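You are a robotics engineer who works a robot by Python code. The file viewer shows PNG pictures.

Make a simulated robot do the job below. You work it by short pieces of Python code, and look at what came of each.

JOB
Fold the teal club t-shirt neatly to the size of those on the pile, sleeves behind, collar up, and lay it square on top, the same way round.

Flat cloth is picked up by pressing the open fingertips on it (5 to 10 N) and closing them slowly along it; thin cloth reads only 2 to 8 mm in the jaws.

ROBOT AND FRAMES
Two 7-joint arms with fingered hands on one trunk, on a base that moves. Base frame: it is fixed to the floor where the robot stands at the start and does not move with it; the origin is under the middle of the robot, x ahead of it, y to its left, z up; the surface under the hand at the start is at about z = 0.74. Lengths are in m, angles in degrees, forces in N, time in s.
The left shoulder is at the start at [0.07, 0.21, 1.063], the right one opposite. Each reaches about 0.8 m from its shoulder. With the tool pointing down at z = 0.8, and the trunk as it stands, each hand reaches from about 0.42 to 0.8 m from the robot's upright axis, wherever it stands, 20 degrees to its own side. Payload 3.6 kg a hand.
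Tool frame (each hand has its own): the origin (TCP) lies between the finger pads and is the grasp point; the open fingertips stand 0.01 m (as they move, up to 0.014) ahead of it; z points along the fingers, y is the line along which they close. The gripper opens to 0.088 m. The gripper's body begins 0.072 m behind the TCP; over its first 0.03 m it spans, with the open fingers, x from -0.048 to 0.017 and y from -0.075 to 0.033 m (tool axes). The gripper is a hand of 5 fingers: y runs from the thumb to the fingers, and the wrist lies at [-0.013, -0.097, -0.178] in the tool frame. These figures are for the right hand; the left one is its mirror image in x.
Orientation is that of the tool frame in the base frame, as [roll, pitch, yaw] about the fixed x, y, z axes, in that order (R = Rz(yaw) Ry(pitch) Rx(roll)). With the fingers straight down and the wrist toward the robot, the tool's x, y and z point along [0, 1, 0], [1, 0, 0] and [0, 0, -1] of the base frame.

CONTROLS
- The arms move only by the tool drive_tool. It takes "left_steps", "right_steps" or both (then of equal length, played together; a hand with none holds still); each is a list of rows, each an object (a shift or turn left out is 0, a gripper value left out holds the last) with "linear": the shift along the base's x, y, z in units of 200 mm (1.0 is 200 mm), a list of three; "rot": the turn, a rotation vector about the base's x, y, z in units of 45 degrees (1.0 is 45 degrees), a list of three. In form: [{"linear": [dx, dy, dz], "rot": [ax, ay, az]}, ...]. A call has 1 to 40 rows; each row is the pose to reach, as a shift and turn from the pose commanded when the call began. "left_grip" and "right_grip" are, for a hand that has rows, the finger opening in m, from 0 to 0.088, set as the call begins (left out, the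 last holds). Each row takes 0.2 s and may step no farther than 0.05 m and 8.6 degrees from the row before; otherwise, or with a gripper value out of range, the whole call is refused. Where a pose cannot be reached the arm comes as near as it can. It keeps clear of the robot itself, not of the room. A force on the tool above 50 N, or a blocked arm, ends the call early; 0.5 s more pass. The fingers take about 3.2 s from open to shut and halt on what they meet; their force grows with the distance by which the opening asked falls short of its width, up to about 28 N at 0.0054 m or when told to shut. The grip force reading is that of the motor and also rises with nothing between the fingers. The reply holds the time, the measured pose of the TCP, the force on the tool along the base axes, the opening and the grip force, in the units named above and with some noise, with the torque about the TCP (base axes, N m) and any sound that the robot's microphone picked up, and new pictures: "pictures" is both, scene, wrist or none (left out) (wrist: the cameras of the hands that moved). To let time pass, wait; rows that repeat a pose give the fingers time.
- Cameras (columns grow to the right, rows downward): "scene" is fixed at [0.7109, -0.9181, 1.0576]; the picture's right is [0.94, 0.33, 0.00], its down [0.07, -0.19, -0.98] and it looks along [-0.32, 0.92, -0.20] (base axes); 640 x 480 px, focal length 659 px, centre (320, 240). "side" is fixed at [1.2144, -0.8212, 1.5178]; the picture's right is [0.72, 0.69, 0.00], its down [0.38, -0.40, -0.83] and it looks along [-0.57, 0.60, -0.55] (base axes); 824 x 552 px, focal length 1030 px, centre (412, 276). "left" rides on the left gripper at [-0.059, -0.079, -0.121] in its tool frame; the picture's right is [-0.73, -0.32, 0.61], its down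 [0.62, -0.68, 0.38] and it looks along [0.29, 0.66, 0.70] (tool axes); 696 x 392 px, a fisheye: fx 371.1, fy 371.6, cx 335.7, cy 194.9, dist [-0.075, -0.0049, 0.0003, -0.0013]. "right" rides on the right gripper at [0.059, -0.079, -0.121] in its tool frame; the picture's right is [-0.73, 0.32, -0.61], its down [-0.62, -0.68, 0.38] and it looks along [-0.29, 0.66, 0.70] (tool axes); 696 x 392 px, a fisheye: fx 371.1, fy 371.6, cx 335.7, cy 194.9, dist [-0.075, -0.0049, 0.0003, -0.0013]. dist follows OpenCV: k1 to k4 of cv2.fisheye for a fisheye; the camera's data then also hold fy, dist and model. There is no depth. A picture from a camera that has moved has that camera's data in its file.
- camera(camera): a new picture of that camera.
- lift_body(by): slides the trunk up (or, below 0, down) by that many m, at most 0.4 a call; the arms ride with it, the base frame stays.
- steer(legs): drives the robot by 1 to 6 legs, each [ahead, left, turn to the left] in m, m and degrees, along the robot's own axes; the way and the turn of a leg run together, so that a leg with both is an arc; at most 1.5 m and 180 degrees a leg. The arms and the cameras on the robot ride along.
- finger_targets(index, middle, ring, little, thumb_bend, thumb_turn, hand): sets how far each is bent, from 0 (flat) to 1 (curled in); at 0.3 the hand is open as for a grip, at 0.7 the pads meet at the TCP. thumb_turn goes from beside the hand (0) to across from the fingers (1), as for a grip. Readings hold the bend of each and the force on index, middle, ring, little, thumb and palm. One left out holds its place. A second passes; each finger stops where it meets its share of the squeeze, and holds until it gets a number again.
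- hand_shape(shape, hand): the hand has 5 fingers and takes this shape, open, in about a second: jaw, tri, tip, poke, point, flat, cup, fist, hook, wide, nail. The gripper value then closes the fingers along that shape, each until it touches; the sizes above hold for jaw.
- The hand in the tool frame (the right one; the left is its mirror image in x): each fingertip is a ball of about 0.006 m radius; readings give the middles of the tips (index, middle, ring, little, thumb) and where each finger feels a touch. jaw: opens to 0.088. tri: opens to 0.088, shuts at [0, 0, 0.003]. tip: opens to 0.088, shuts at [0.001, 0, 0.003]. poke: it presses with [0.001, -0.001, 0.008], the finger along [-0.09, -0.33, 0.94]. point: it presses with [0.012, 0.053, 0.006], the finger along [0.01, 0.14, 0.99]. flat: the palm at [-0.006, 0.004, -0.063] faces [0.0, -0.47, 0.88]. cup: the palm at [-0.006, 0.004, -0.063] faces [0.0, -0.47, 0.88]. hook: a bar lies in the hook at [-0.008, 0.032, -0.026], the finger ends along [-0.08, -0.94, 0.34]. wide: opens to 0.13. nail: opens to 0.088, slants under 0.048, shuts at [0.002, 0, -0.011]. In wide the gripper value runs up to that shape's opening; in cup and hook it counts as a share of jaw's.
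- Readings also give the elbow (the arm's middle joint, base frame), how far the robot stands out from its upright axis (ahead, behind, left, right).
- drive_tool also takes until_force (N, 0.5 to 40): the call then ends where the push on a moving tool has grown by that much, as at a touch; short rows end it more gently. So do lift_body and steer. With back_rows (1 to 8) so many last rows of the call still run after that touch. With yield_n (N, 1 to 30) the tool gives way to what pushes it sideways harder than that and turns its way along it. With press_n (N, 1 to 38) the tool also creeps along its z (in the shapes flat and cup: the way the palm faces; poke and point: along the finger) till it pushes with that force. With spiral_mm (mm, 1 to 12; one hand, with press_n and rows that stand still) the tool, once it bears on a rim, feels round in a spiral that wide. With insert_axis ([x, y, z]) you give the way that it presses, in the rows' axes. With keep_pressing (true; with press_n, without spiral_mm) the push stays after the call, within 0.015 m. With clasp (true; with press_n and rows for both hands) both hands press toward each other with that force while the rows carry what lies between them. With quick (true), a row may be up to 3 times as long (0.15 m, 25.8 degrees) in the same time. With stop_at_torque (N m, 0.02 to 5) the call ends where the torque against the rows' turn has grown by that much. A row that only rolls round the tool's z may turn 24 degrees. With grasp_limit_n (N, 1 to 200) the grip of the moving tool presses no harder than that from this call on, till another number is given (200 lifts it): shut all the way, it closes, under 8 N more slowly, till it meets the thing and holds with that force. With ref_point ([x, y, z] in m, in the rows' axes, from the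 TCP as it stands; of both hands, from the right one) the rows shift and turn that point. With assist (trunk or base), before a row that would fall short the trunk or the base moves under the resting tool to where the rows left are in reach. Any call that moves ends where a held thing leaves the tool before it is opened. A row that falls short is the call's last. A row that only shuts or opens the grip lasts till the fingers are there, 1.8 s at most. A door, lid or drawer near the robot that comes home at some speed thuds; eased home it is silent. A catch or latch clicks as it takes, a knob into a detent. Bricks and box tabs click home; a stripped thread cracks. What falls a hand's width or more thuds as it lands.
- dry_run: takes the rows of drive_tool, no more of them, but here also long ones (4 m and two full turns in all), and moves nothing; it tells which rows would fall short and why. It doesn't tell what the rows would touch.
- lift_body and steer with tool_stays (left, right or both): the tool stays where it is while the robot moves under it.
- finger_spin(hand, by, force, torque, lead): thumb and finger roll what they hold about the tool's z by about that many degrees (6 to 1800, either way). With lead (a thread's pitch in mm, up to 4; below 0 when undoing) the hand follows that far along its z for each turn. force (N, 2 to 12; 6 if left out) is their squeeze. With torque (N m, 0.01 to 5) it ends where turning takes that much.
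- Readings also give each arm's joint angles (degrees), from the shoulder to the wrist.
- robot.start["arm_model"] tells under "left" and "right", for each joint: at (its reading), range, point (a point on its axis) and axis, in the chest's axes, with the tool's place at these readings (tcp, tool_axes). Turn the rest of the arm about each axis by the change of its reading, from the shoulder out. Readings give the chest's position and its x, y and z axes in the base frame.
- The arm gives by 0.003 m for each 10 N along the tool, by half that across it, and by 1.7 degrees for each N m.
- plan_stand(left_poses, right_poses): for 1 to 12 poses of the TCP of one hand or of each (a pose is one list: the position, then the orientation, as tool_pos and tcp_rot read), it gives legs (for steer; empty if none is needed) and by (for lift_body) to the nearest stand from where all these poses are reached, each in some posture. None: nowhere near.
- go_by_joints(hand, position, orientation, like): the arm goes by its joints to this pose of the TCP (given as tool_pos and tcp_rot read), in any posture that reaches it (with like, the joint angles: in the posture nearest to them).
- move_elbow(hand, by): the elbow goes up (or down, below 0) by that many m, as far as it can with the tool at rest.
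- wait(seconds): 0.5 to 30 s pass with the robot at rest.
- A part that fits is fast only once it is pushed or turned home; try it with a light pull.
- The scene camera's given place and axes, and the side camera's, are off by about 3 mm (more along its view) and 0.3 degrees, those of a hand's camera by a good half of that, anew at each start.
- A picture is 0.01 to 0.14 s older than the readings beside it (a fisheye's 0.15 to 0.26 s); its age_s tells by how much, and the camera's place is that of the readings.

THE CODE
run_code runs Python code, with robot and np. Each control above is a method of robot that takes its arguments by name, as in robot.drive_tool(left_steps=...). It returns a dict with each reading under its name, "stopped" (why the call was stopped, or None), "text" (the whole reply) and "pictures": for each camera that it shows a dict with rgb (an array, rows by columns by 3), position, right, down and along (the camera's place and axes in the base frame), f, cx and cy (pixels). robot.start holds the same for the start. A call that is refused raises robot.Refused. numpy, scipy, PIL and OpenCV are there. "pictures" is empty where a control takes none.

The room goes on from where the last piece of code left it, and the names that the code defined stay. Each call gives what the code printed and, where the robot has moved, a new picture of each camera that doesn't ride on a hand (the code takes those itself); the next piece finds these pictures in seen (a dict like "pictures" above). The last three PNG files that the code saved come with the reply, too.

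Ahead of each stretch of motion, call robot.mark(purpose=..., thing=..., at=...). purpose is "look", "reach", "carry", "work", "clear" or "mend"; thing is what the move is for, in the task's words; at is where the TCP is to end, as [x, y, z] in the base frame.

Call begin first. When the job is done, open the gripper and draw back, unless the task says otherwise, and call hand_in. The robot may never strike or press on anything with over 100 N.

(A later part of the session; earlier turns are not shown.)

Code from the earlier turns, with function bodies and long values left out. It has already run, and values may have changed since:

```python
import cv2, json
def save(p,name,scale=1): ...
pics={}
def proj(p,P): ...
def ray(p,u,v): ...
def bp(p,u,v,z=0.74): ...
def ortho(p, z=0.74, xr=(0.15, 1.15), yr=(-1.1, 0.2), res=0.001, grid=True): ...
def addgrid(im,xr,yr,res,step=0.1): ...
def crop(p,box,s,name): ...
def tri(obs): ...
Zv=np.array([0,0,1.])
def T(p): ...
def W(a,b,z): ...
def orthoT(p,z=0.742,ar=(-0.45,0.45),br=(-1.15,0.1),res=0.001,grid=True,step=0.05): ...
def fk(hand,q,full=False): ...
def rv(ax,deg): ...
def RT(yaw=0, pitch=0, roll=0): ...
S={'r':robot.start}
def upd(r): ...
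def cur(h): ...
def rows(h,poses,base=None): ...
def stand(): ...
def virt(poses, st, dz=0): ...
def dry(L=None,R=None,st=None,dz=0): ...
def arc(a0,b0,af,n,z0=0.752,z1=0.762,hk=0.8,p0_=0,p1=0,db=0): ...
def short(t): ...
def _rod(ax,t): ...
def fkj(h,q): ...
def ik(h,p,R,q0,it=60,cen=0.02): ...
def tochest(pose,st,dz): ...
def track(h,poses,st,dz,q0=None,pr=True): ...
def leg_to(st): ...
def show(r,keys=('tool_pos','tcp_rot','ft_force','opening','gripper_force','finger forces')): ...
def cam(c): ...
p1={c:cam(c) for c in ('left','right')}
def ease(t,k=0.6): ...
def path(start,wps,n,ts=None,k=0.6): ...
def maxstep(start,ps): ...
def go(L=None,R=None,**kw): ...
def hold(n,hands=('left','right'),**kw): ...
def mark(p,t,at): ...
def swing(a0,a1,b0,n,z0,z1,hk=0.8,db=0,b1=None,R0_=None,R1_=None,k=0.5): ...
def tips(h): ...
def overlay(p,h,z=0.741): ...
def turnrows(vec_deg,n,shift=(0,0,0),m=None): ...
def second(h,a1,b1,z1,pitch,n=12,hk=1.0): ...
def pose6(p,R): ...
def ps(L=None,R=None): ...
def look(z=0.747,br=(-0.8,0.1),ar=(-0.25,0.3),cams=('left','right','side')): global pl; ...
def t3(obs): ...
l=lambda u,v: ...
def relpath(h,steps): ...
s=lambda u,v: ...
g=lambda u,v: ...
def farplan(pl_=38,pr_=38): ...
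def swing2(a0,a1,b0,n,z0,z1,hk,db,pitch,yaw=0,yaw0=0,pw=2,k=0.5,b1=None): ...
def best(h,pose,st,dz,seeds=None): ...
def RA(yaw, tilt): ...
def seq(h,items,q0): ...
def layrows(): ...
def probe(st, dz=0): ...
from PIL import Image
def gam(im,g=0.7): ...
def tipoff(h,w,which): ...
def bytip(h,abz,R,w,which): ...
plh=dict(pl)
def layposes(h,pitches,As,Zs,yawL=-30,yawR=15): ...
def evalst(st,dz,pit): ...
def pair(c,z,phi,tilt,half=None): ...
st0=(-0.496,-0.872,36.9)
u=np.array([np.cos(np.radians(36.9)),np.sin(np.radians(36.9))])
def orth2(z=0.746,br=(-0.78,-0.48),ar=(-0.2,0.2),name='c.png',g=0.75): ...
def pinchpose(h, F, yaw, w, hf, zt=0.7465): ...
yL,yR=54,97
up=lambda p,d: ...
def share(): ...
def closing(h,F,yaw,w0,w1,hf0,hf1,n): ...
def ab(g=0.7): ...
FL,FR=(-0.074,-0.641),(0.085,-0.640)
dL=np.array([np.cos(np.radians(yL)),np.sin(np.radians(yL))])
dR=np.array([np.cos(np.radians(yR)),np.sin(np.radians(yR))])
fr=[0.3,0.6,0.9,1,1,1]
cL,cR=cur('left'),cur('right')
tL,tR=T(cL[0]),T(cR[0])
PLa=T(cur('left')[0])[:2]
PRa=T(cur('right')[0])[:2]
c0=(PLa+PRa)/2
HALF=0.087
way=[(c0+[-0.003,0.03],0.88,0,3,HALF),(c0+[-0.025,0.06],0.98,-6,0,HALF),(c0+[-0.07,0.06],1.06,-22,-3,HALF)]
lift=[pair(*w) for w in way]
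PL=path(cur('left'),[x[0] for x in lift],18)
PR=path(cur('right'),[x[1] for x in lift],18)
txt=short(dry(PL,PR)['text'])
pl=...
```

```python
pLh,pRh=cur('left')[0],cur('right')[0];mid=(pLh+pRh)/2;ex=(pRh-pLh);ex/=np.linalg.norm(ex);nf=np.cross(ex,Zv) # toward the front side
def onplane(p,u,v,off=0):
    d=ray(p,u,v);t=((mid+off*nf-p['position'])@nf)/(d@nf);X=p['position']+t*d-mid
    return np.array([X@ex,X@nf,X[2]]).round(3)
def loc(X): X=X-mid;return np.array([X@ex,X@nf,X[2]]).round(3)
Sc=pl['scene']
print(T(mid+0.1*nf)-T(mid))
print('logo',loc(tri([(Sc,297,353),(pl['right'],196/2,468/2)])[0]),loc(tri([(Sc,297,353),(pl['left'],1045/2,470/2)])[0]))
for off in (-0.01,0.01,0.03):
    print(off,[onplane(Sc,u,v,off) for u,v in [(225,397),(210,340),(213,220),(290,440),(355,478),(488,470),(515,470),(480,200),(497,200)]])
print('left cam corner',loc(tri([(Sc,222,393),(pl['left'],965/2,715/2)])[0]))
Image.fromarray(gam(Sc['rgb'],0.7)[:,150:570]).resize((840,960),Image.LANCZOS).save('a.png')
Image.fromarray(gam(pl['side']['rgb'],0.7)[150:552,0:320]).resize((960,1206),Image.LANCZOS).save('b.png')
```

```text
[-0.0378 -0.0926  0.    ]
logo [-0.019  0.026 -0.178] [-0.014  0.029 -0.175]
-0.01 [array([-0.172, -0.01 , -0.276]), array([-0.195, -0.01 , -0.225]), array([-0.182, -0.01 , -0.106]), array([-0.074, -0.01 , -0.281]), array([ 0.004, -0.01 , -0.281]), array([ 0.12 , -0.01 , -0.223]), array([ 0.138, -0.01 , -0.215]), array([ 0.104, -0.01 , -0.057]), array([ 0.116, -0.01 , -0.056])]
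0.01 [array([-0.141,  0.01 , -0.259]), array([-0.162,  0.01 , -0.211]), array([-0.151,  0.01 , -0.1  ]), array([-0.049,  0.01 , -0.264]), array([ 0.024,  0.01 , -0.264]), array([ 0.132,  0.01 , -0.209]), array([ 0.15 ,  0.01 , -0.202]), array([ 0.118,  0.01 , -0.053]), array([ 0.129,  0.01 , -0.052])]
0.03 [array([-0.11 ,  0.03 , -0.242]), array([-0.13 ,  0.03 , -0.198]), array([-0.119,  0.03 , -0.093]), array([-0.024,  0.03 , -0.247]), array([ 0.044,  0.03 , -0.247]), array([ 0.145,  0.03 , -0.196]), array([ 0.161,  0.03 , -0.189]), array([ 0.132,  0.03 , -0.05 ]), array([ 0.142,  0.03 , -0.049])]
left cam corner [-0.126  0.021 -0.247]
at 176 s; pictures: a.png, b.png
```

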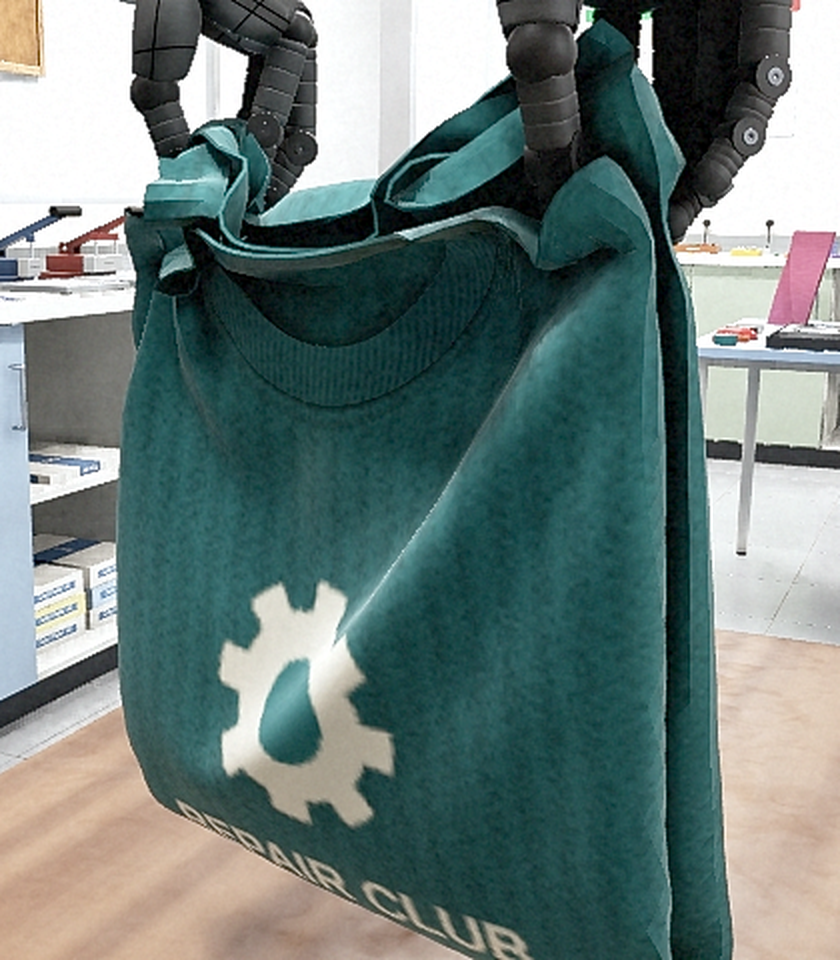

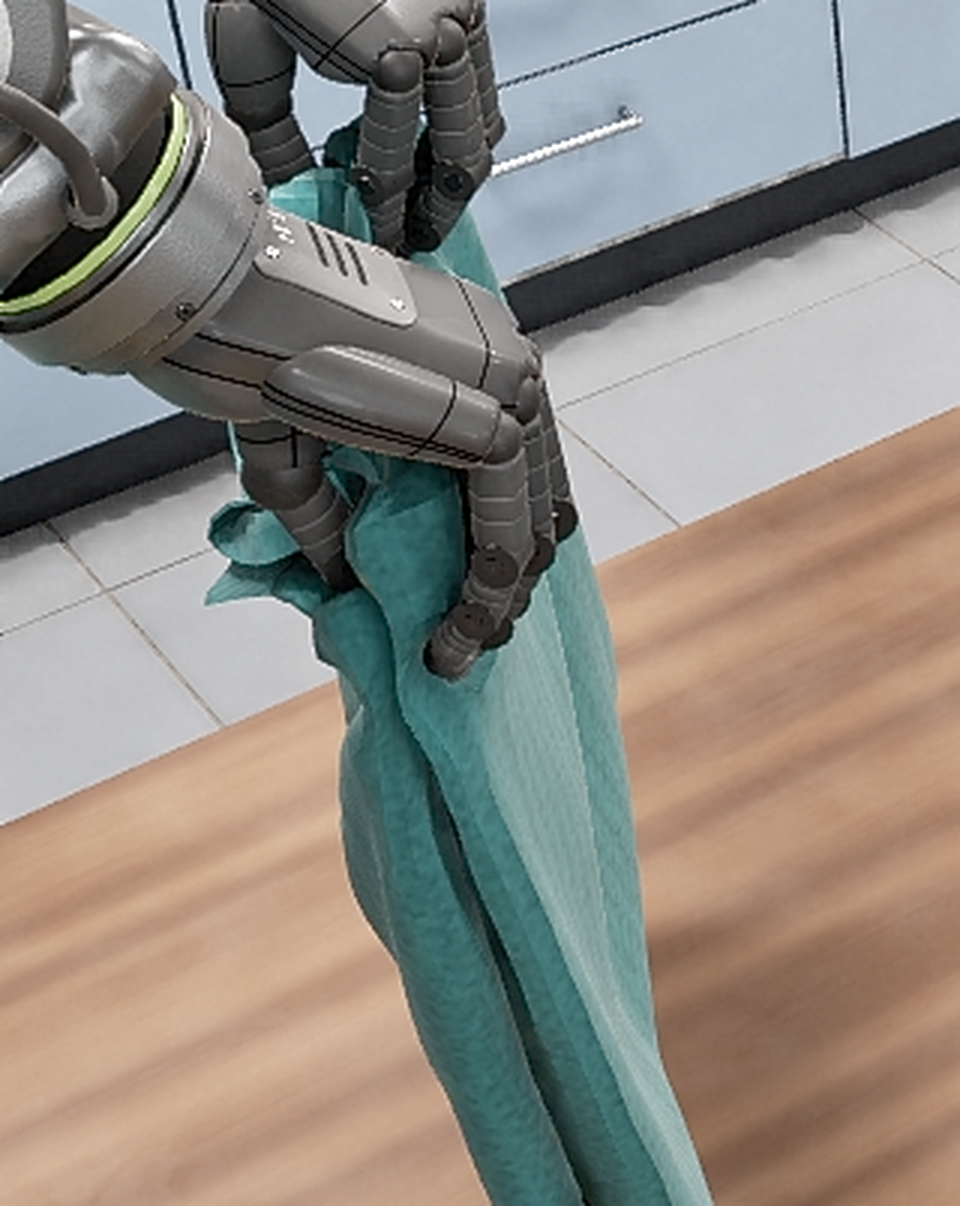

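```python
ims=[orthoT(p,z=0.772,br=(-1.1,-0.7),ar=(-0.4,0.1),res=0.0007,step=0.05) for p in (plh['left'],pics['right'],p1['right'])]
Image.fromarray(gam(np.hstack(ims),0.8)).save('a.png')
def planeimg(p,off,res=0.0006):
    xs=np.arange(-0.2,0.2,res);zs=np.arange(0.06,-0.34,-res)
    X=mid+off*nf+xs[None,:,None]*ex+zs[:,None,None]*Zv
    return X
for n,uv in [('rib bottom',(315,203)),('rib inner',(312,172)),('gear top',(303,291)),('gear c',(297,353)),('gear bottom',(312,412)),('text R',(242,406)),('text B',(405,470))]:
    print(n,[onplane(Sc,*uv,off) for off in (0.0,0.015,0.03)])
```

```text
rib bottom [array([-0.03 ,  0.   , -0.072]), array([-0.013,  0.015, -0.069]), array([ 0.004,  0.03 , -0.066])]
rib inner [array([-0.033, -0.   , -0.05 ]), array([-0.016,  0.015, -0.048]), array([ 0.001,  0.03 , -0.046])]
gear top [array([-0.044,  0.   , -0.142]), array([-0.026,  0.015, -0.135]), array([-0.008,  0.03 , -0.128])]
gear c [array([-0.052, -0.   , -0.194]), array([-0.033,  0.015, -0.185]), array([-0.015,  0.03 , -0.176])]
gear bottom [array([-0.034,  0.   , -0.238]), array([-0.017,  0.015, -0.226]), array([ 0.001,  0.03 , -0.215])]
text R [array([-0.129,  0.   , -0.267]), array([-0.107,  0.015, -0.254]), array([-0.086,  0.03 , -0.242])]
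text B [array([ 0.062,  0.   , -0.245]), array([ 0.075,  0.015, -0.233]), array([ 0.087,  0.03 , -0.222])]
at 176 s; pictures: a.png
```

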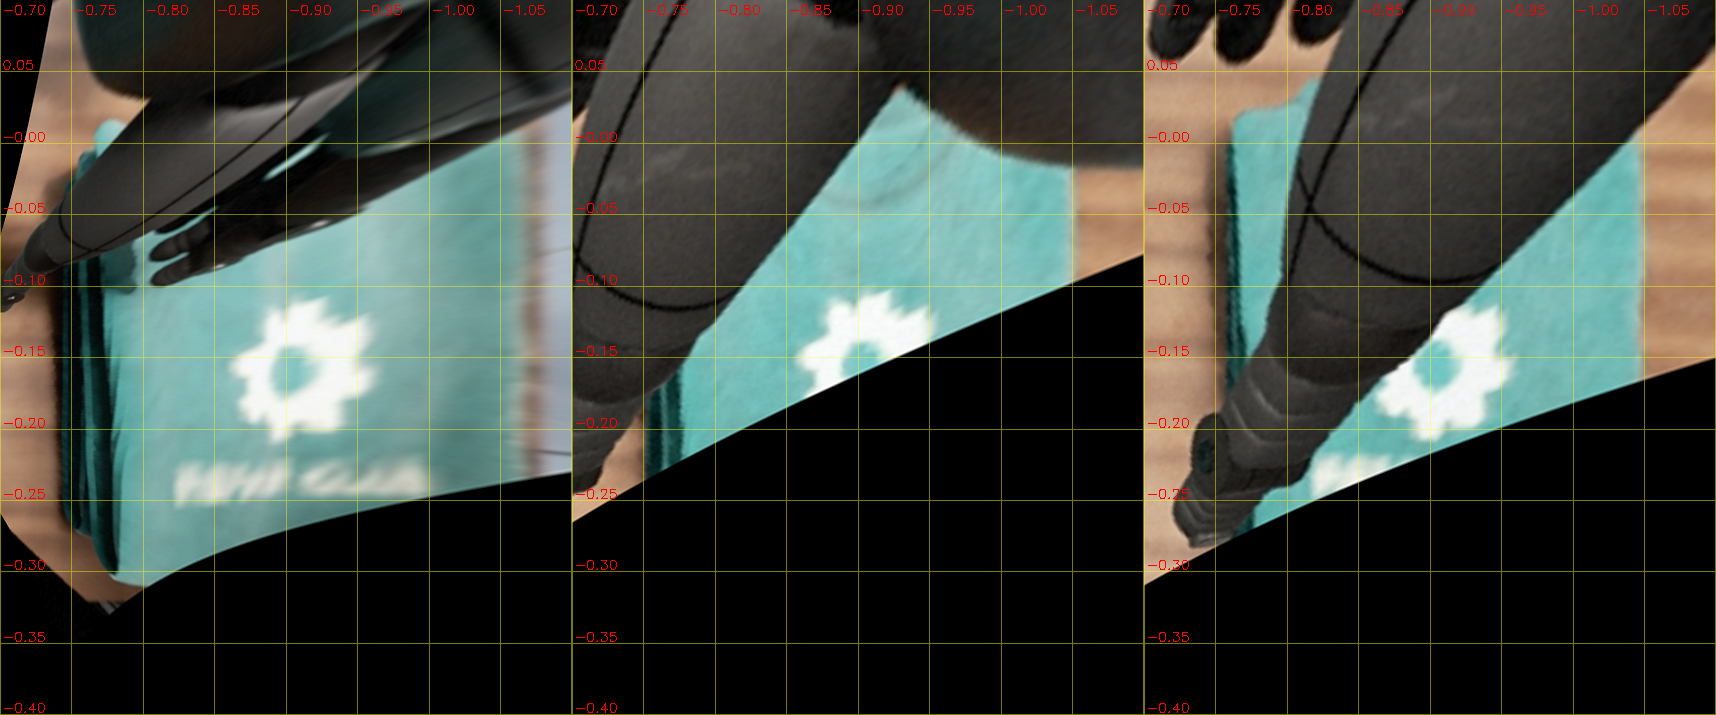

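```python
def onx(p,u,v,x):
    d=ray(p,u,v);t=((mid+x*ex-p['position'])@ex)/(d@ex);return loc(p['position']+t*d)
Sd=pl['side'];print(loc(Sd['position']),loc(Sc['position']))
print('front silhouette',[[onx(Sd,u,v,x).tolist() for x in (0.135,0.0)] for u,v in [(113,410),(118,440),(133,475),(145,510),(163,550)]])
print('gap between halves',[onx(Sd,u,v,0.135).tolist() for u,v in [(130,380),(145,420),(165,480),(193,550)]])
print('back silhouette',[[onx(Sd,u,v,x).tolist() for x in (-0.135,0.0,0.135)] for u,v in [(175,260),(200,340),(212,420),(220,500),(236,550)]])
def draw(p,pts,name,s=2,box=None):
    im=cv2.resize(gam(p['rgb'],0.8),None,fx=s,fy=s,interpolation=cv2.INTER_CUBIC)
    for line,col in pts:
        u,v=proj(p,np.array(line));cv2.polylines(im,[np.c_[u*s,v*s].astype(np.int32)],False,col,1,cv2.LINE_AA)
    Image.fromarray(im).save(name)
pts=[([mid+x*ex+z*Zv for x in np.linspace(-0.137,0.137,20)],(255,255,0)) for z in (0,-0.1,-0.2,-0.25,-0.32)]+[([mid+x*ex+z*Zv for z in np.linspace(0,-0.32,20)],(255,0,0)) for x in (-0.137,0.137)]
draw(Sd,pts,'a.png');draw(Sc,pts,'b.png')
```

```text
[ 0.72  -0.014  0.458] [ 0.326  0.314 -0.002]
front silhouette [[[0.135, 0.02, -0.017], [-0.0, 0.028, -0.126]], [[0.135, 0.021, -0.044], [-0.0, 0.029, -0.16]], [[0.135, 0.016, -0.08], [0.0, 0.023, -0.204]], [[0.135, 0.012, -0.117], [-0.0, 0.018, -0.25]], [[0.135, 0.005, -0.164], [-0.0, 0.009, -0.307]]]
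gap between halves [[0.135, 0.005, 0.007], [0.135, 0.0, -0.031], [0.135, -0.006, -0.092], [0.135, -0.017, -0.171]]
back silhouette [[[-0.135, -0.048, -0.07], [-0.0, -0.042, 0.013], [0.135, -0.037, 0.097]], [[-0.135, -0.06, -0.168], [0.0, -0.053, -0.069], [0.135, -0.046, 0.03]], [[-0.135, -0.061, -0.275], [0.0, -0.053, -0.159], [0.135, -0.046, -0.043]], [[-0.135, -0.057, -0.393], [0.0, -0.05, -0.259], [0.135, -0.044, -0.124]], [[-0.135, -0.067, -0.478], [0.0, -0.059, -0.331], [0.135, -0.05, -0.183]]]
at 176 s; pictures: a.png, b.png
```

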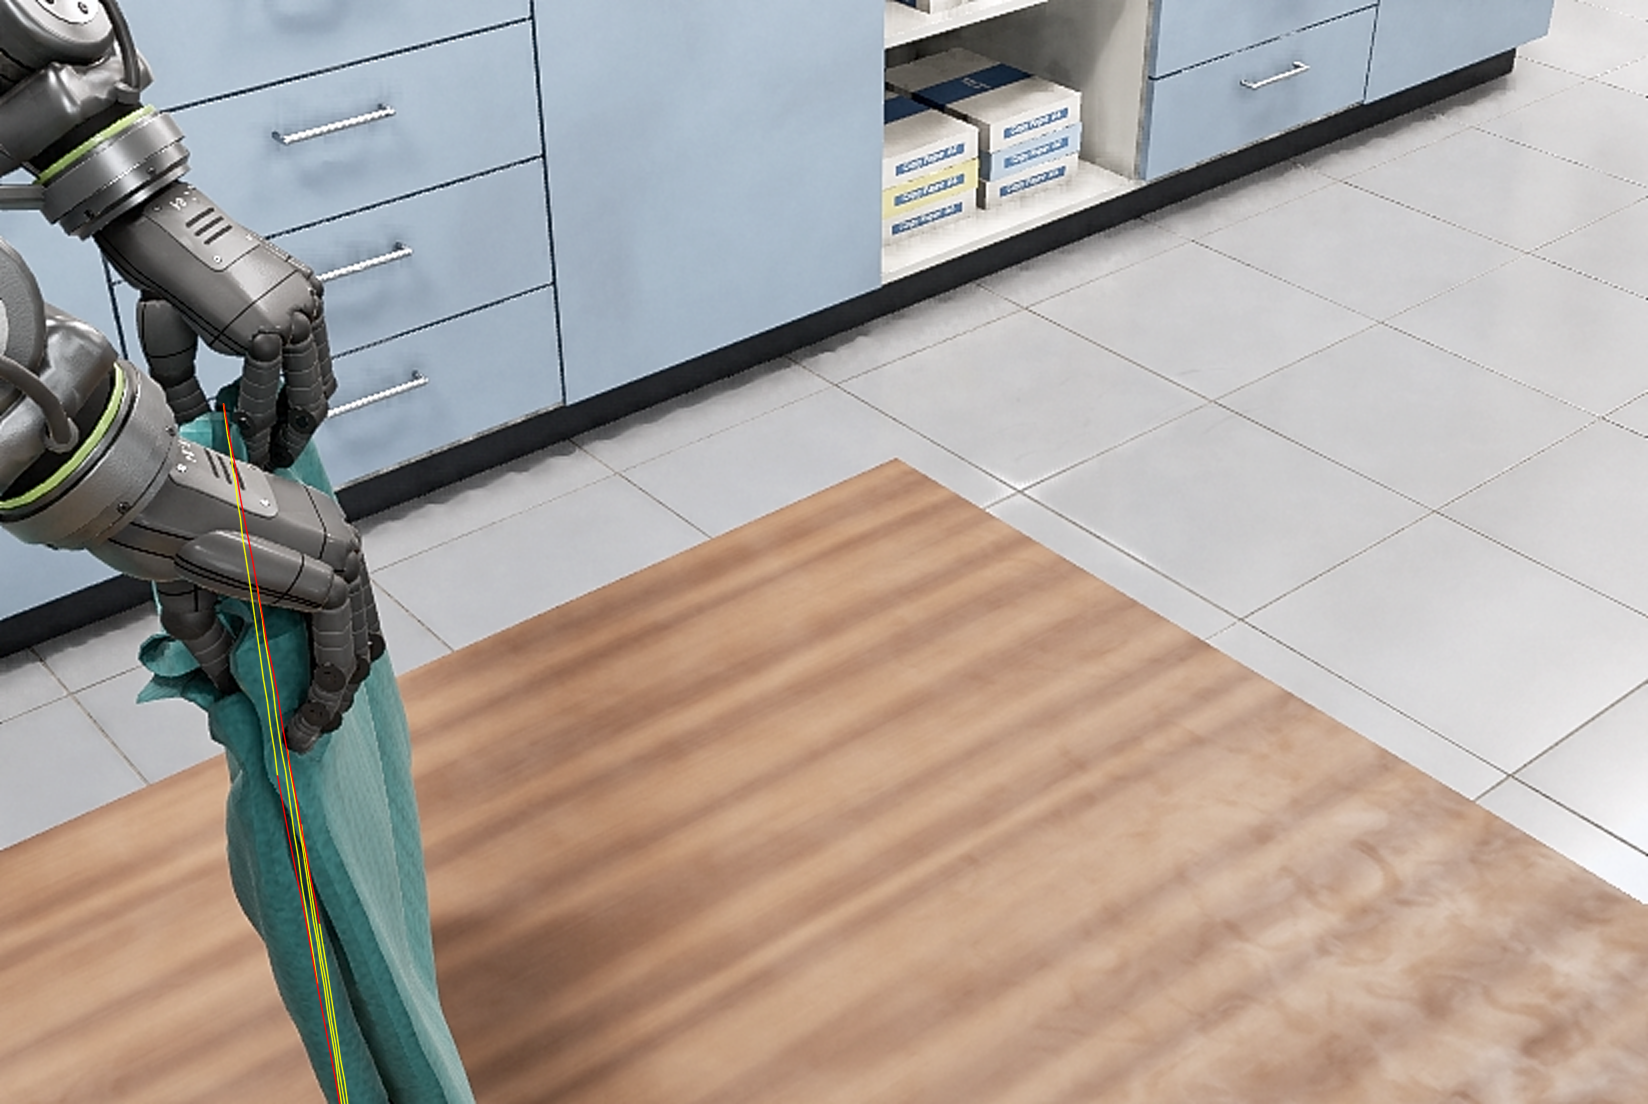

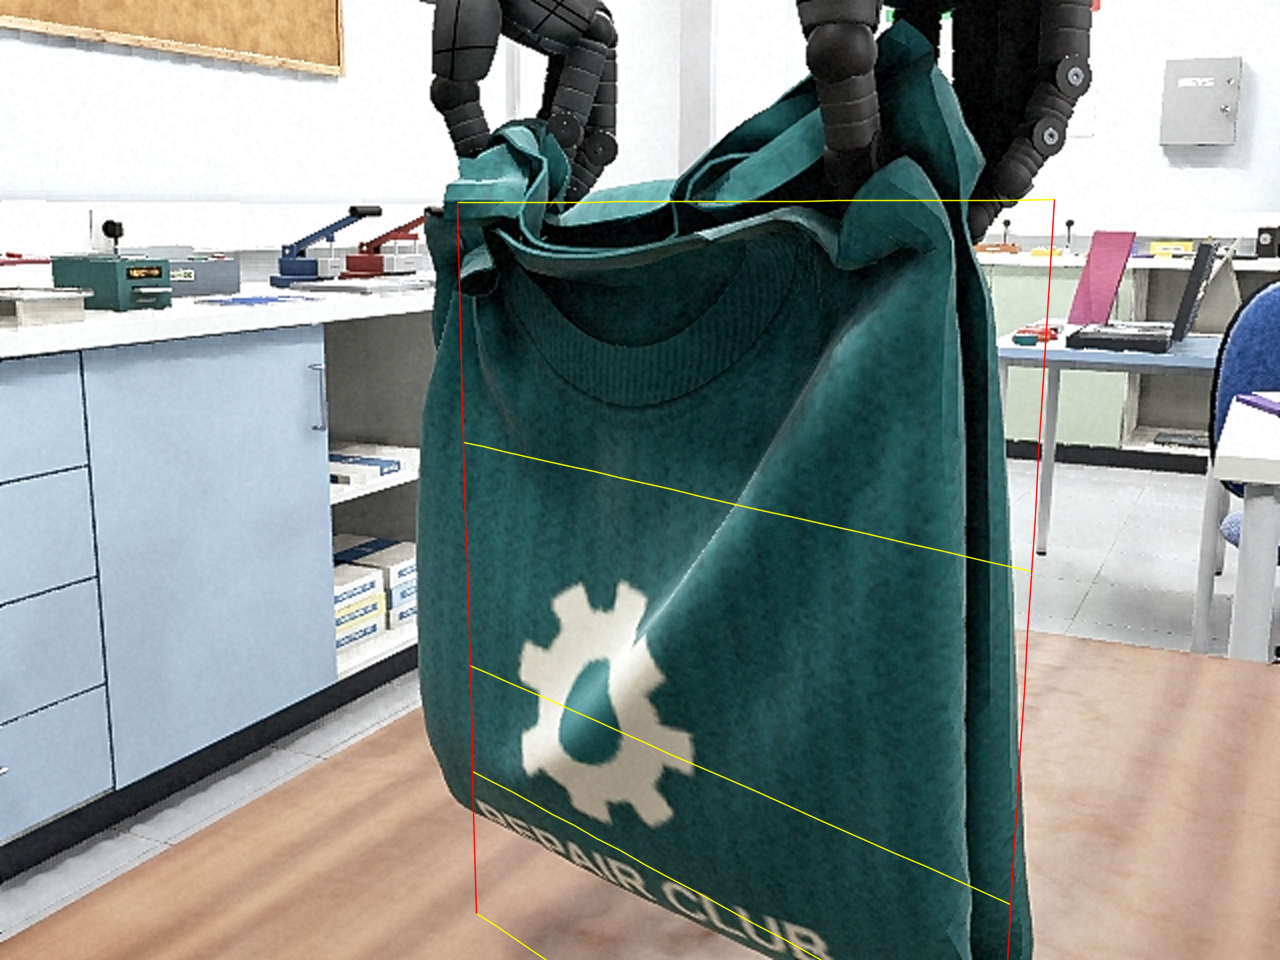

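```python
way=[(c0+[-0.11,0.045],1.125,-34,-10,HALF)]
lift=[pair(*w) for w in way]
PL=path(cur('left'),[x[0] for x in lift],8);PR=path(cur('right'),[x[1] for x in lift],8)
txt=short(dry(PL,PR)['text']);print(txt)
if 'every row' in txt:
    r=go(PL,PR)
    pl={c:cam(c) for c in ['left','right','side','scene']}
    pLh,pRh=cur('left')[0],cur('right')[0];mid=(pLh+pRh)/2;ex=(pRh-pLh);ex/=np.linalg.norm(ex);nf=np.cross(ex,Zv)
    Sd,Sc=pl['side'],pl['scene']
    pts=[([mid+x*ex+z*Zv for x in np.linspace(-0.137,0.137,20)],(255,255,0)) for z in (0,-0.1,-0.2,-0.25,-0.3)]+[([mid+x*ex+z*Zv for z in np.linspace(0,-0.3,20)],(255,0,0)) for x in (-0.137,0.137)]
    draw(Sc,pts,'a.png');draw(pl['left'],pts,'b.png');draw(pl['right'],pts,'c.png')
```

```text
every row is in reach
t 179.1 stopped None stand [-0.496 -0.872] 36.9 chest z 1.1294
left T [-0.179  -0.5504  1.1255] rot [-6.6  7.9 20.2] F [0.2, -0.7, -0.9] op 0.0 gf 20.0 ff [0.0, 0.0, 0.1, 0.0, 0.0, 0.0] q [ 134.   38. -106.  112.  105.  -68.   58.]
right T [-0.0358 -0.6491  1.1251] rot [-2.9 10.1 62.9] F [-0.2, 0.6, -1.2] op 0.0003 gf 20.6 ff [0.0, 0.0, 0.1, 0.0, 0.0, 0.1] q [ 127.   38. -105.  100.  106.  -71.   35.]
at 179 s; pictures: scene, side, a.png, b.png, c.png
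```

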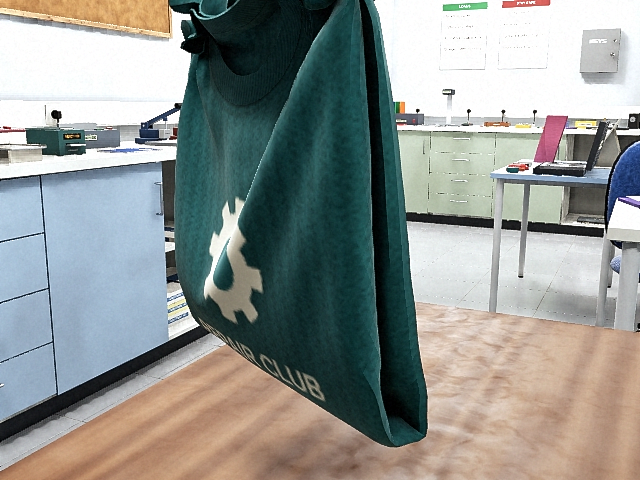

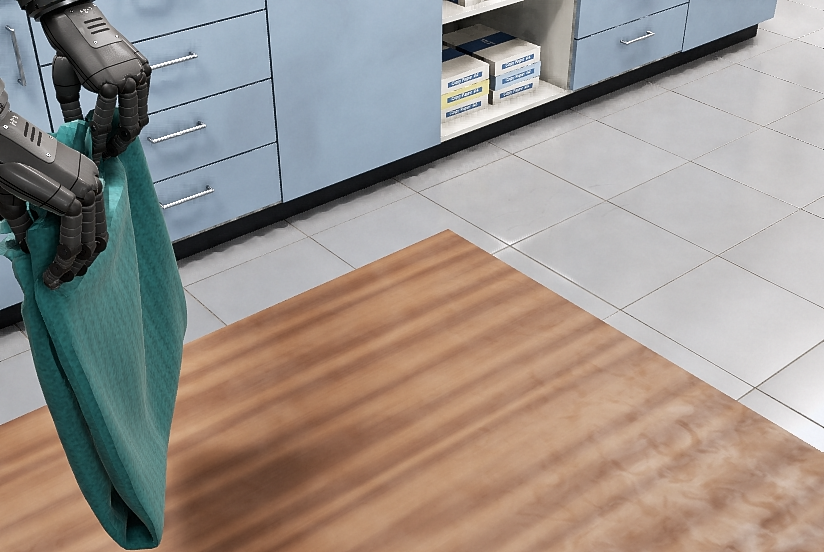

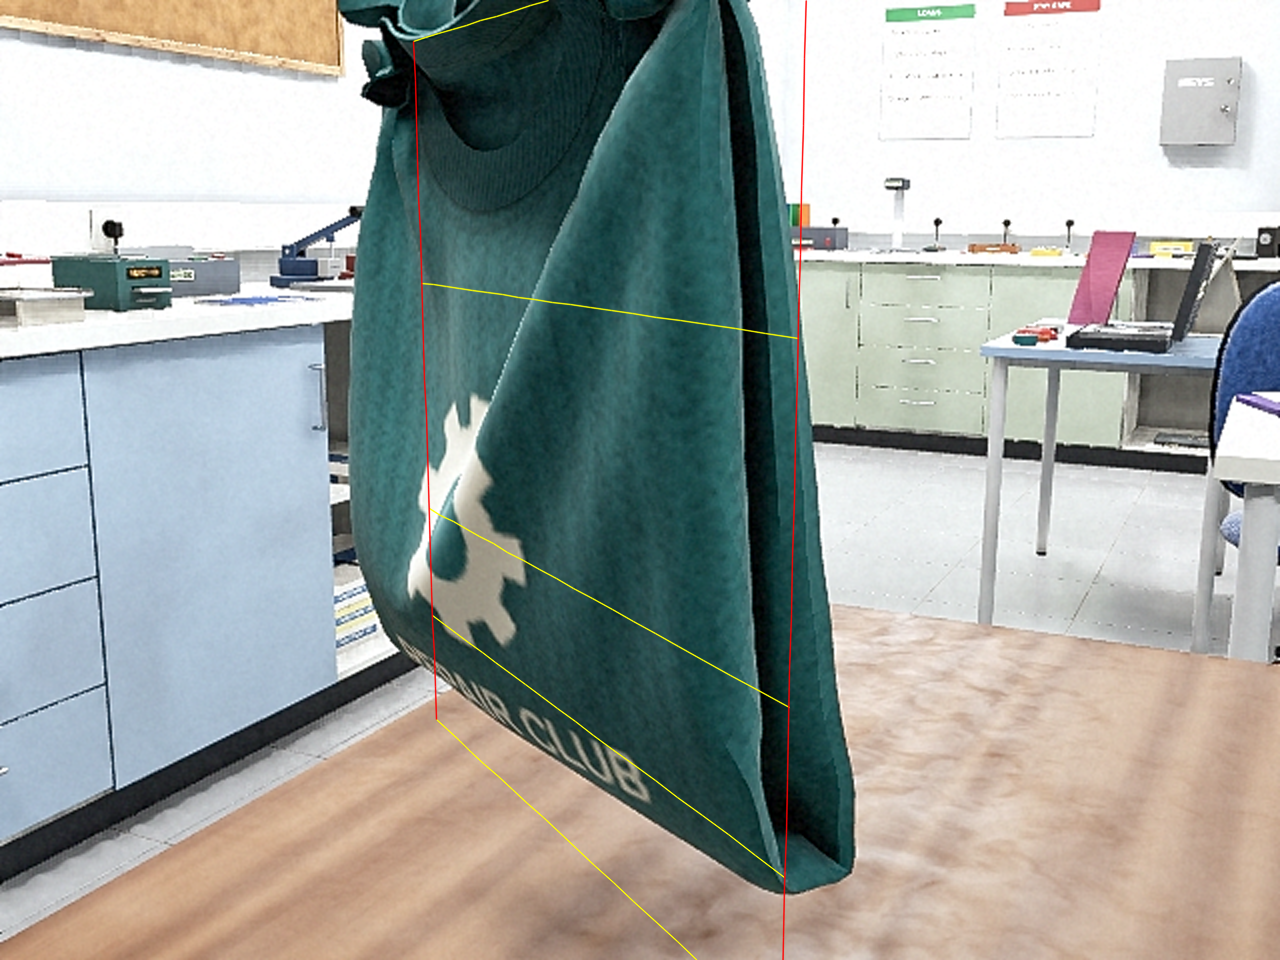

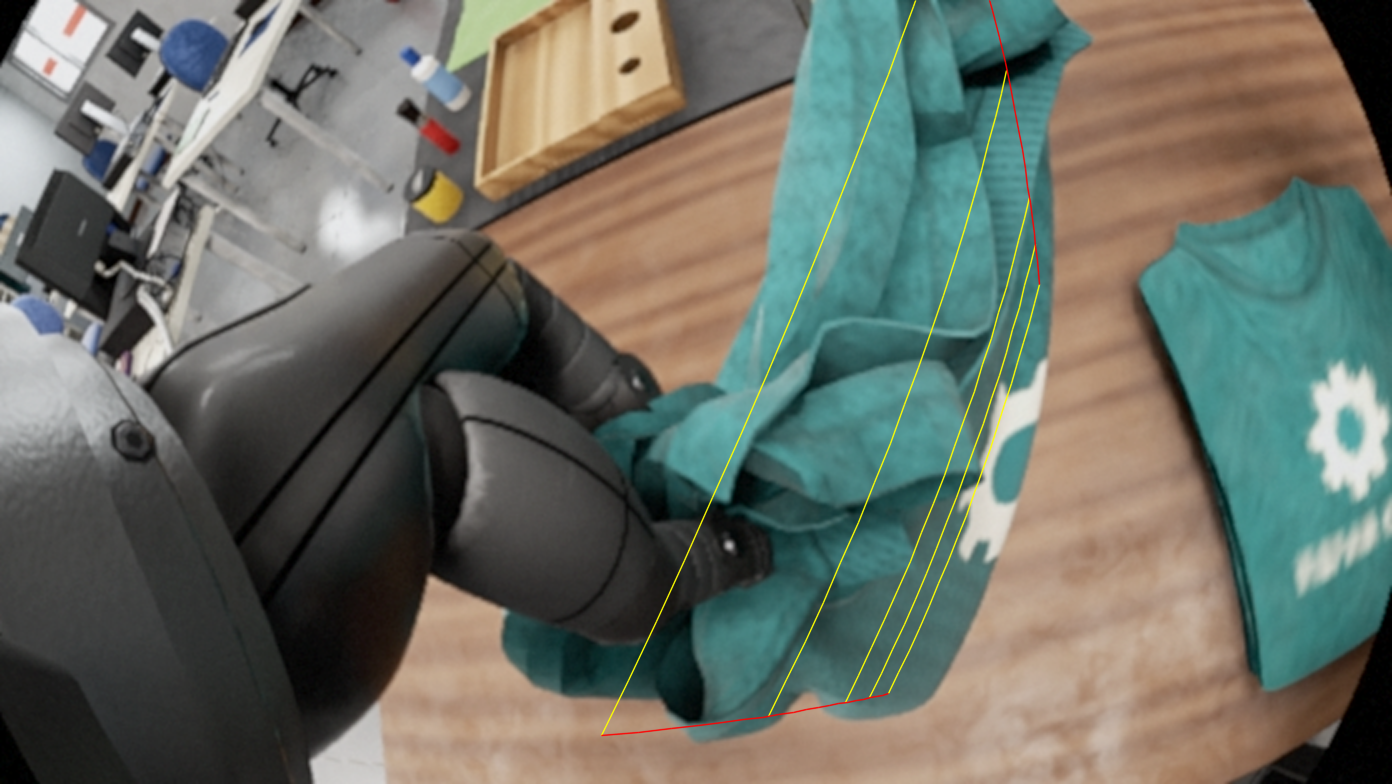

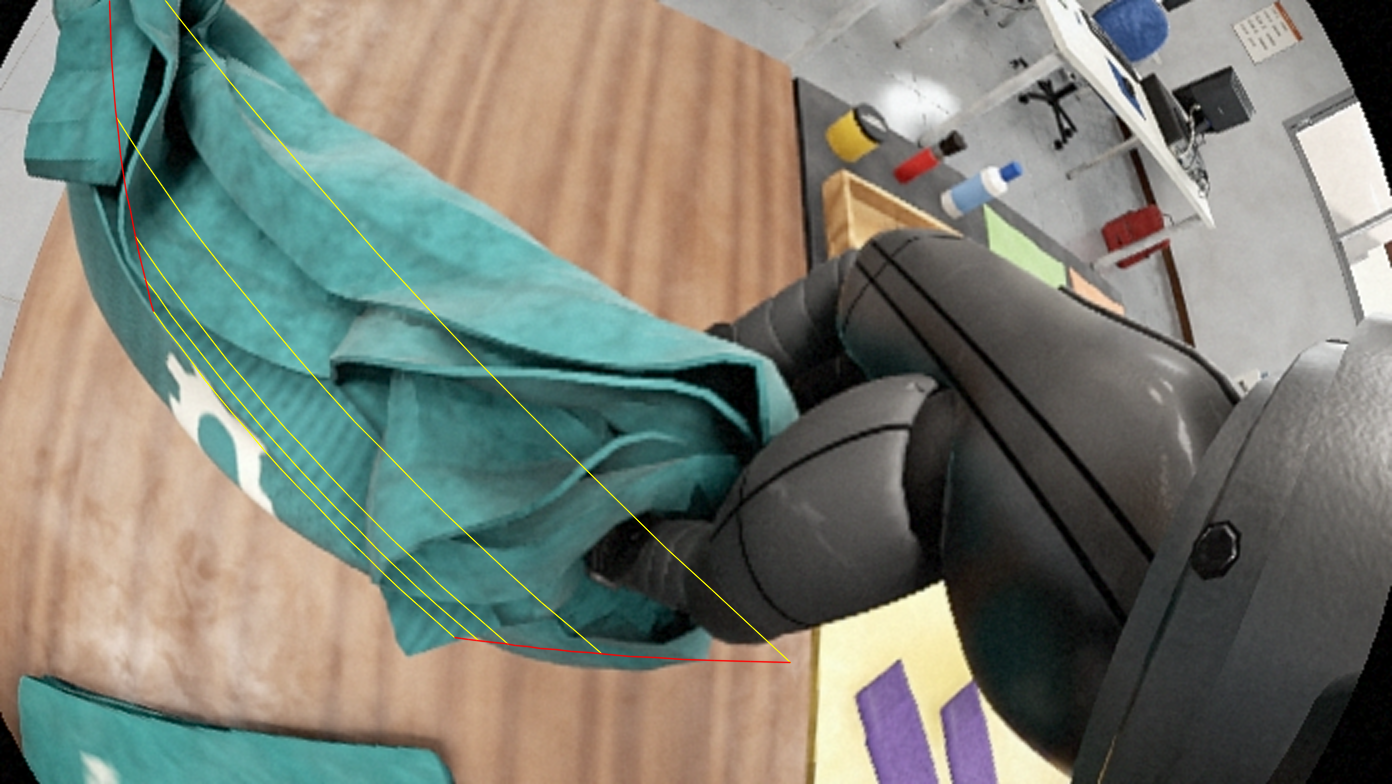

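```python
print('bottom right front',loc(tri([(Sc,392,446),(Sd,126,548)])[0]),tri([(Sc,392,446),(Sd,126,548)])[1])
print('bottom right back',loc(tri([(Sc,425,437),(Sd,158,546)])[0]),tri([(Sc,425,437),(Sd,158,546)])[1])
print('inner U',loc(tri([(Sc,400,417),(Sd,130,514)])[0]),tri([(Sc,400,417),(Sd,130,514)])[1])
print('left bottom back',onx(Sd,186,335,-0.135),onx(Sd,184,345,-0.13),'scene left',onx(Sc,200,328,-0.135),onx(Sc,213,337,-0.135))
print('text B',[onplane(Sc,322,397,o) for o in (-0.01,0,0.01)])
Image.fromarray(gam(np.hstack([orthoT(pl[c],z=0.772,br=(-1.1,-0.7),ar=(-0.4,0.1),res=0.0006,step=0.05) for c in ('left','right')]),0.8)).save('a.png')
plk=dict(pl)
```

```text
bottom right front [ 0.114 -0.018 -0.272] [0.001 0.001]
bottom right back [ 0.113 -0.044 -0.274] [0.0009 0.0009]
inner U [ 0.104 -0.025 -0.252] [0.0062 0.0062]
left bottom back [-0.135 -0.049 -0.239] [-0.13  -0.047 -0.247] scene left [-0.135  0.017 -0.266] [-0.135  0.005 -0.276]
text B [array([ 0.041, -0.01 , -0.267]), array([ 0.058, -0.   , -0.258]), array([ 0.076,  0.01 , -0.248])]
at 179 s; pictures: a.png
```

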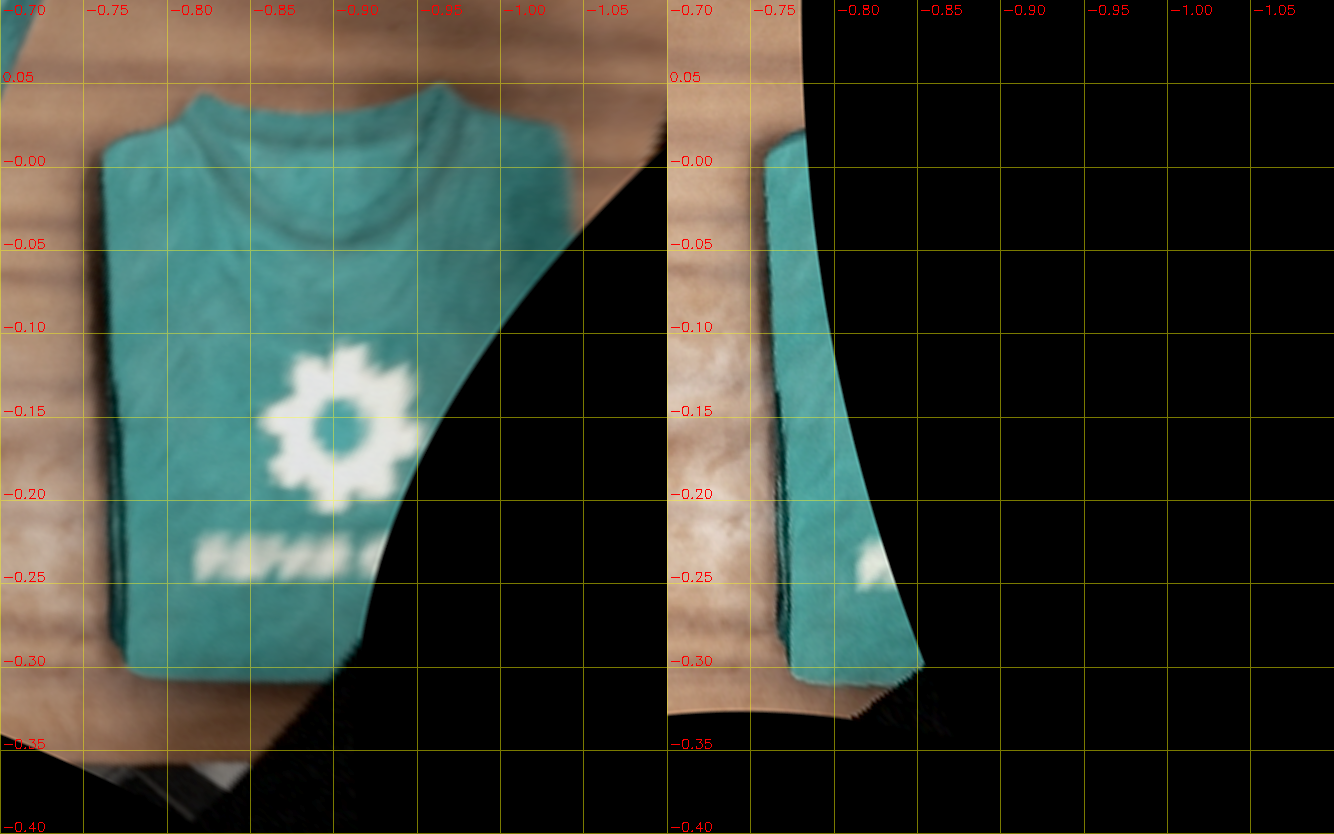

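```python
st1=(-0.642,-0.915,0)
PH=-87.5
ctop=np.array(st0[:2])+0.29*u
top=pair(ctop,1.09,PH+36.9,-14,HALF)
lay=[((-0.352,-0.922),1.09,PH,-14),((-0.355,-0.922),1.05,PH,-14),((-0.29,-0.919),1.028,PH,-17),((-0.21,-0.915),0.975,PH,-22),((-0.12,-0.91),0.90,PH,-27),((-0.06,-0.907),0.835,PH,-30),((-0.03,-0.906),0.805,PH,-32)]
LP=[pair(*w,HALF) for w in lay]
brush=[pair((0.06,-0.905),0.81,PH,8,HALF)]
for i,h in enumerate(('left','right')):
    o=track(h,[top[i]],st0,0.07,S['r'][h+'_joint angles'])
    track(h,[x[i] for x in LP+brush],st1,0.07,o[-1][0])
print(short(dry([top[0]]+virt([x[0] for x in LP+brush],st1),[top[1]]+virt([x[1] for x in LP+brush],st1))['text']))
print(leg_to(st1))
```

```text
l [-0.319 -0.63   1.09 ] [135.  54. -98. 143. 112. -66.  59.] err 0.000 mg 1 elb [0.21 0.44 0.14]
l [-0.355 -0.835  1.09 ] [135.  52. -98. 142. 111. -66.  61.] err 0.000 mg 2 elb [0.22 0.44 0.15]
l [-0.358 -0.835  1.05 ] [ 130.   52. -100.  143.  102.  -63.   65.] err 0.050 mg 1 elb [0.23 0.44 0.13]
l [-0.293 -0.832  1.028] [ 122.   51. -105.  135.   99.  -62.   54.] err 0.000 mg 9 elb [0.26 0.43 0.11]
l [-0.213 -0.828  0.975] [ 109.   46. -106.  116.   99.  -60.   39.] err 0.000 mg 21 elb [0.29 0.41 0.07]
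l [-0.123 -0.823  0.9  ] [  94.   36. -104.   88.  104.  -60.   20.] err 0.000 mg 21 elb [0.33 0.37 0.01]
l [-0.063 -0.82   0.835] [ 83.  23. -99.  59. 108. -63.   3.] err 0.000 mg 18 elb [ 0.36  0.31 -0.04]
l [-0.033 -0.819  0.805] [ 77.  11. -94.  32. 109. -69. -12.] err 0.000 mg 12 elb [ 0.37  0.24 -0.07]
l [ 0.057 -0.818  0.81 ] [ 73.  21. -89.  55.  72. -34.   4.] err 0.000 mg 44 elb [ 0.35  0.3  -0.09]
r [-0.209 -0.765  1.09 ] [ 148.   43. -107.  141.  112.  -71.   84.] err 0.000 mg 3 elb [ 0.2 -0.4  0.2]
r [-0.349 -1.009  1.09 ] [ 148.   45. -108.  142.  112.  -71.   83.] err 0.000 mg 2 elb [ 0.2  -0.41  0.2 ]
r [-0.352 -1.009  1.05 ] [ 143.   44. -110.  143.  103.  -68.   89.] err 0.049 mg 1 elb [ 0.22 -0.4   0.19]
r [-0.287 -1.006  1.028] [ 135.   42. -116.  135.   98.  -66.   80.] err 0.000 mg 9 elb [ 0.25 -0.39  0.17]
r [-0.207 -1.002  0.975] [ 120.   36. -118.  117.   95.  -63.   68.] err 0.000 mg 18 elb [ 0.3  -0.37  0.12]
r [-0.117 -0.997  0.9  ] [ 103.   27. -115.   89.   96.  -63.   51.] err 0.000 mg 18 elb [ 0.35 -0.33  0.05]
r [-0.057 -0.994  0.835] [  89.   17. -110.   61.   98.  -64.   35.] err 0.000 mg 17 elb [ 0.37 -0.27 -0.01]
r [-0.027 -0.993  0.805] [  81.    7. -104.   36.   98.  -68.   21.] err 0.000 mg 13 elb [ 0.37 -0.22 -0.05]
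r [ 0.063 -0.992  0.81 ] [ 75.  17. -95.  57.  47. -41.  52.] err 0.000 mg 40 elb [ 0.36 -0.27 -0.08]
left hand would fall short: row 3 (row 3: joint 4 at its end (1 is at the shoulder); short by 0.021 m and 0.0 degrees | right hand would fall short: row 3 (row 3: joint 4 at its end (1 is at the shoulder); short by 0.018 m and 0.0 degrees
[-0.15513697730693285, 0.005742035330422297, -36.9]
at 179 s; pictures: scene, side
```

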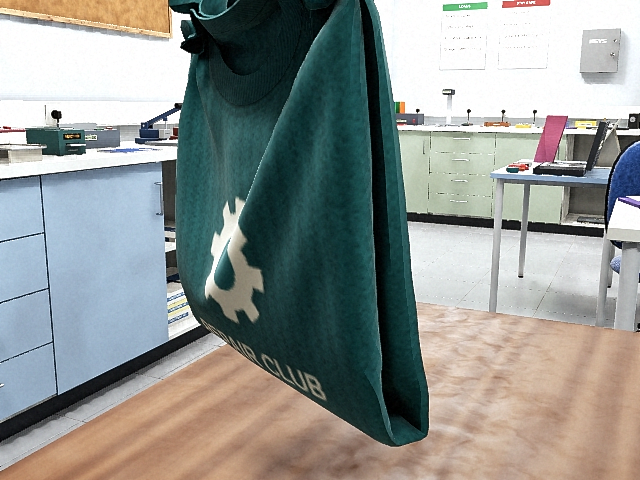

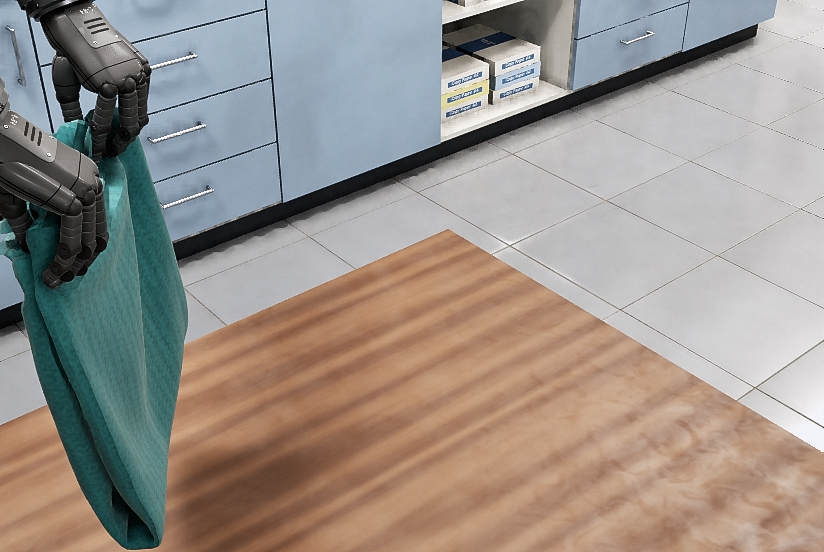

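```python
st1=(-0.648,-0.915,0)
ctop=np.array(st0[:2])+0.296*u
top=pair(ctop,1.085,PH+36.9,-25,HALF)
lay=[((-0.352,-0.922),1.085,PH,-25),((-0.355,-0.922),1.05,PH,-26),((-0.29,-0.919),1.028,PH,-26),((-0.21,-0.915),0.975,PH,-27),((-0.12,-0.91),0.90,PH,-28),((-0.06,-0.907),0.835,PH,-30),((-0.03,-0.906),0.805,PH,-32)]
LP=[pair(*w,HALF) for w in lay]
for i,h in enumerate(('left','right')):
    o=track(h,[top[i]],st0,0.07,S['r'][h+'_joint angles'])
    track(h,[x[i] for x in LP+brush],st1,0.07,o[-1][0])
print(short(dry([top[0]]+virt([x[0] for x in LP+brush],st1),[top[1]]+virt([x[1] for x in LP+brush],st1))['text']))
```

```text
l [-0.314 -0.627  1.085] [ 131.   52. -101.  136.  120.  -67.   52.] err 0.000 mg 8 elb [0.23 0.44 0.13]
l [-0.355 -0.835  1.085] [ 131.   51. -100.  135.  120.  -67.   54.] err 0.000 mg 9 elb [0.23 0.43 0.14]
l [-0.358 -0.835  1.05 ] [ 126.   51. -102.  139.  113.  -64.   56.] err 0.000 mg 5 elb [0.24 0.43 0.12]
l [-0.293 -0.832  1.028] [ 120.   49. -106.  128.  109.  -63.   47.] err 0.000 mg 16 elb [0.26 0.42 0.1 ]
l [-0.213 -0.828  0.975] [ 108.   44. -107.  111.  106.  -61.   35.] err 0.000 mg 20 elb [0.3  0.4  0.07]
l [-0.123 -0.823  0.9  ] [  94.   34. -104.   85.  106.  -61.   18.] err 0.000 mg 20 elb [0.34 0.36 0.01]
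l [-0.063 -0.82   0.835] [ 83.  22. -99.  57. 108. -64.   1.] err 0.000 mg 17 elb [ 0.36  0.3  -0.04]
l [-0.033 -0.819  0.805] [ 77.   8. -92.  25. 109. -71. -15.] err 0.000 mg 10 elb [ 0.37  0.22 -0.07]
l [ 0.057 -0.818  0.81 ] [ 73.  20. -88.  52.  74. -34.   1.] err 0.000 mg 43 elb [ 0.35  0.29 -0.09]
r [-0.204 -0.762  1.085] [ 144.   42. -111.  134.  120.  -72.   75.] err 0.000 mg 9 elb [ 0.22 -0.39  0.2 ]
r [-0.349 -1.009  1.085] [ 145.   43. -111.  135.  120.  -72.   74.] err 0.000 mg 9 elb [ 0.22 -0.4   0.19]
r [-0.352 -1.009  1.05 ] [ 140.   43. -113.  138.  114.  -69.   78.] err 0.000 mg 6 elb [ 0.23 -0.4   0.18]
r [-0.287 -1.006  1.028] [ 133.   40. -117.  127.  108.  -67.   71.] err 0.000 mg 14 elb [ 0.26 -0.38  0.16]
r [-0.207 -1.002  0.975] [ 120.   34. -118.  111.  102.  -65.   62.] err 0.000 mg 16 elb [ 0.31 -0.36  0.12]
r [-0.117 -0.997  0.9  ] [ 103.   26. -115.   86.   98.  -63.   49.] err 0.000 mg 18 elb [ 0.35 -0.32  0.05]
r [-0.057 -0.994  0.835] [  89.   16. -109.   58.   99.  -65.   33.] err 0.000 mg 16 elb [ 0.37 -0.27 -0.01]
r [-0.027 -0.993  0.805] [  80.    4. -102.   31.   98.  -69.   18.] err 0.000 mg 12 elb [ 0.37 -0.2  -0.06]
r [ 0.063 -0.992  0.81 ] [ 75.  16. -94.  54.  48. -40.  50.] err 0.000 mg 39 elb [ 0.36 -0.26 -0.08]
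every row is in reach
at 179 s; pictures: scene, side
```

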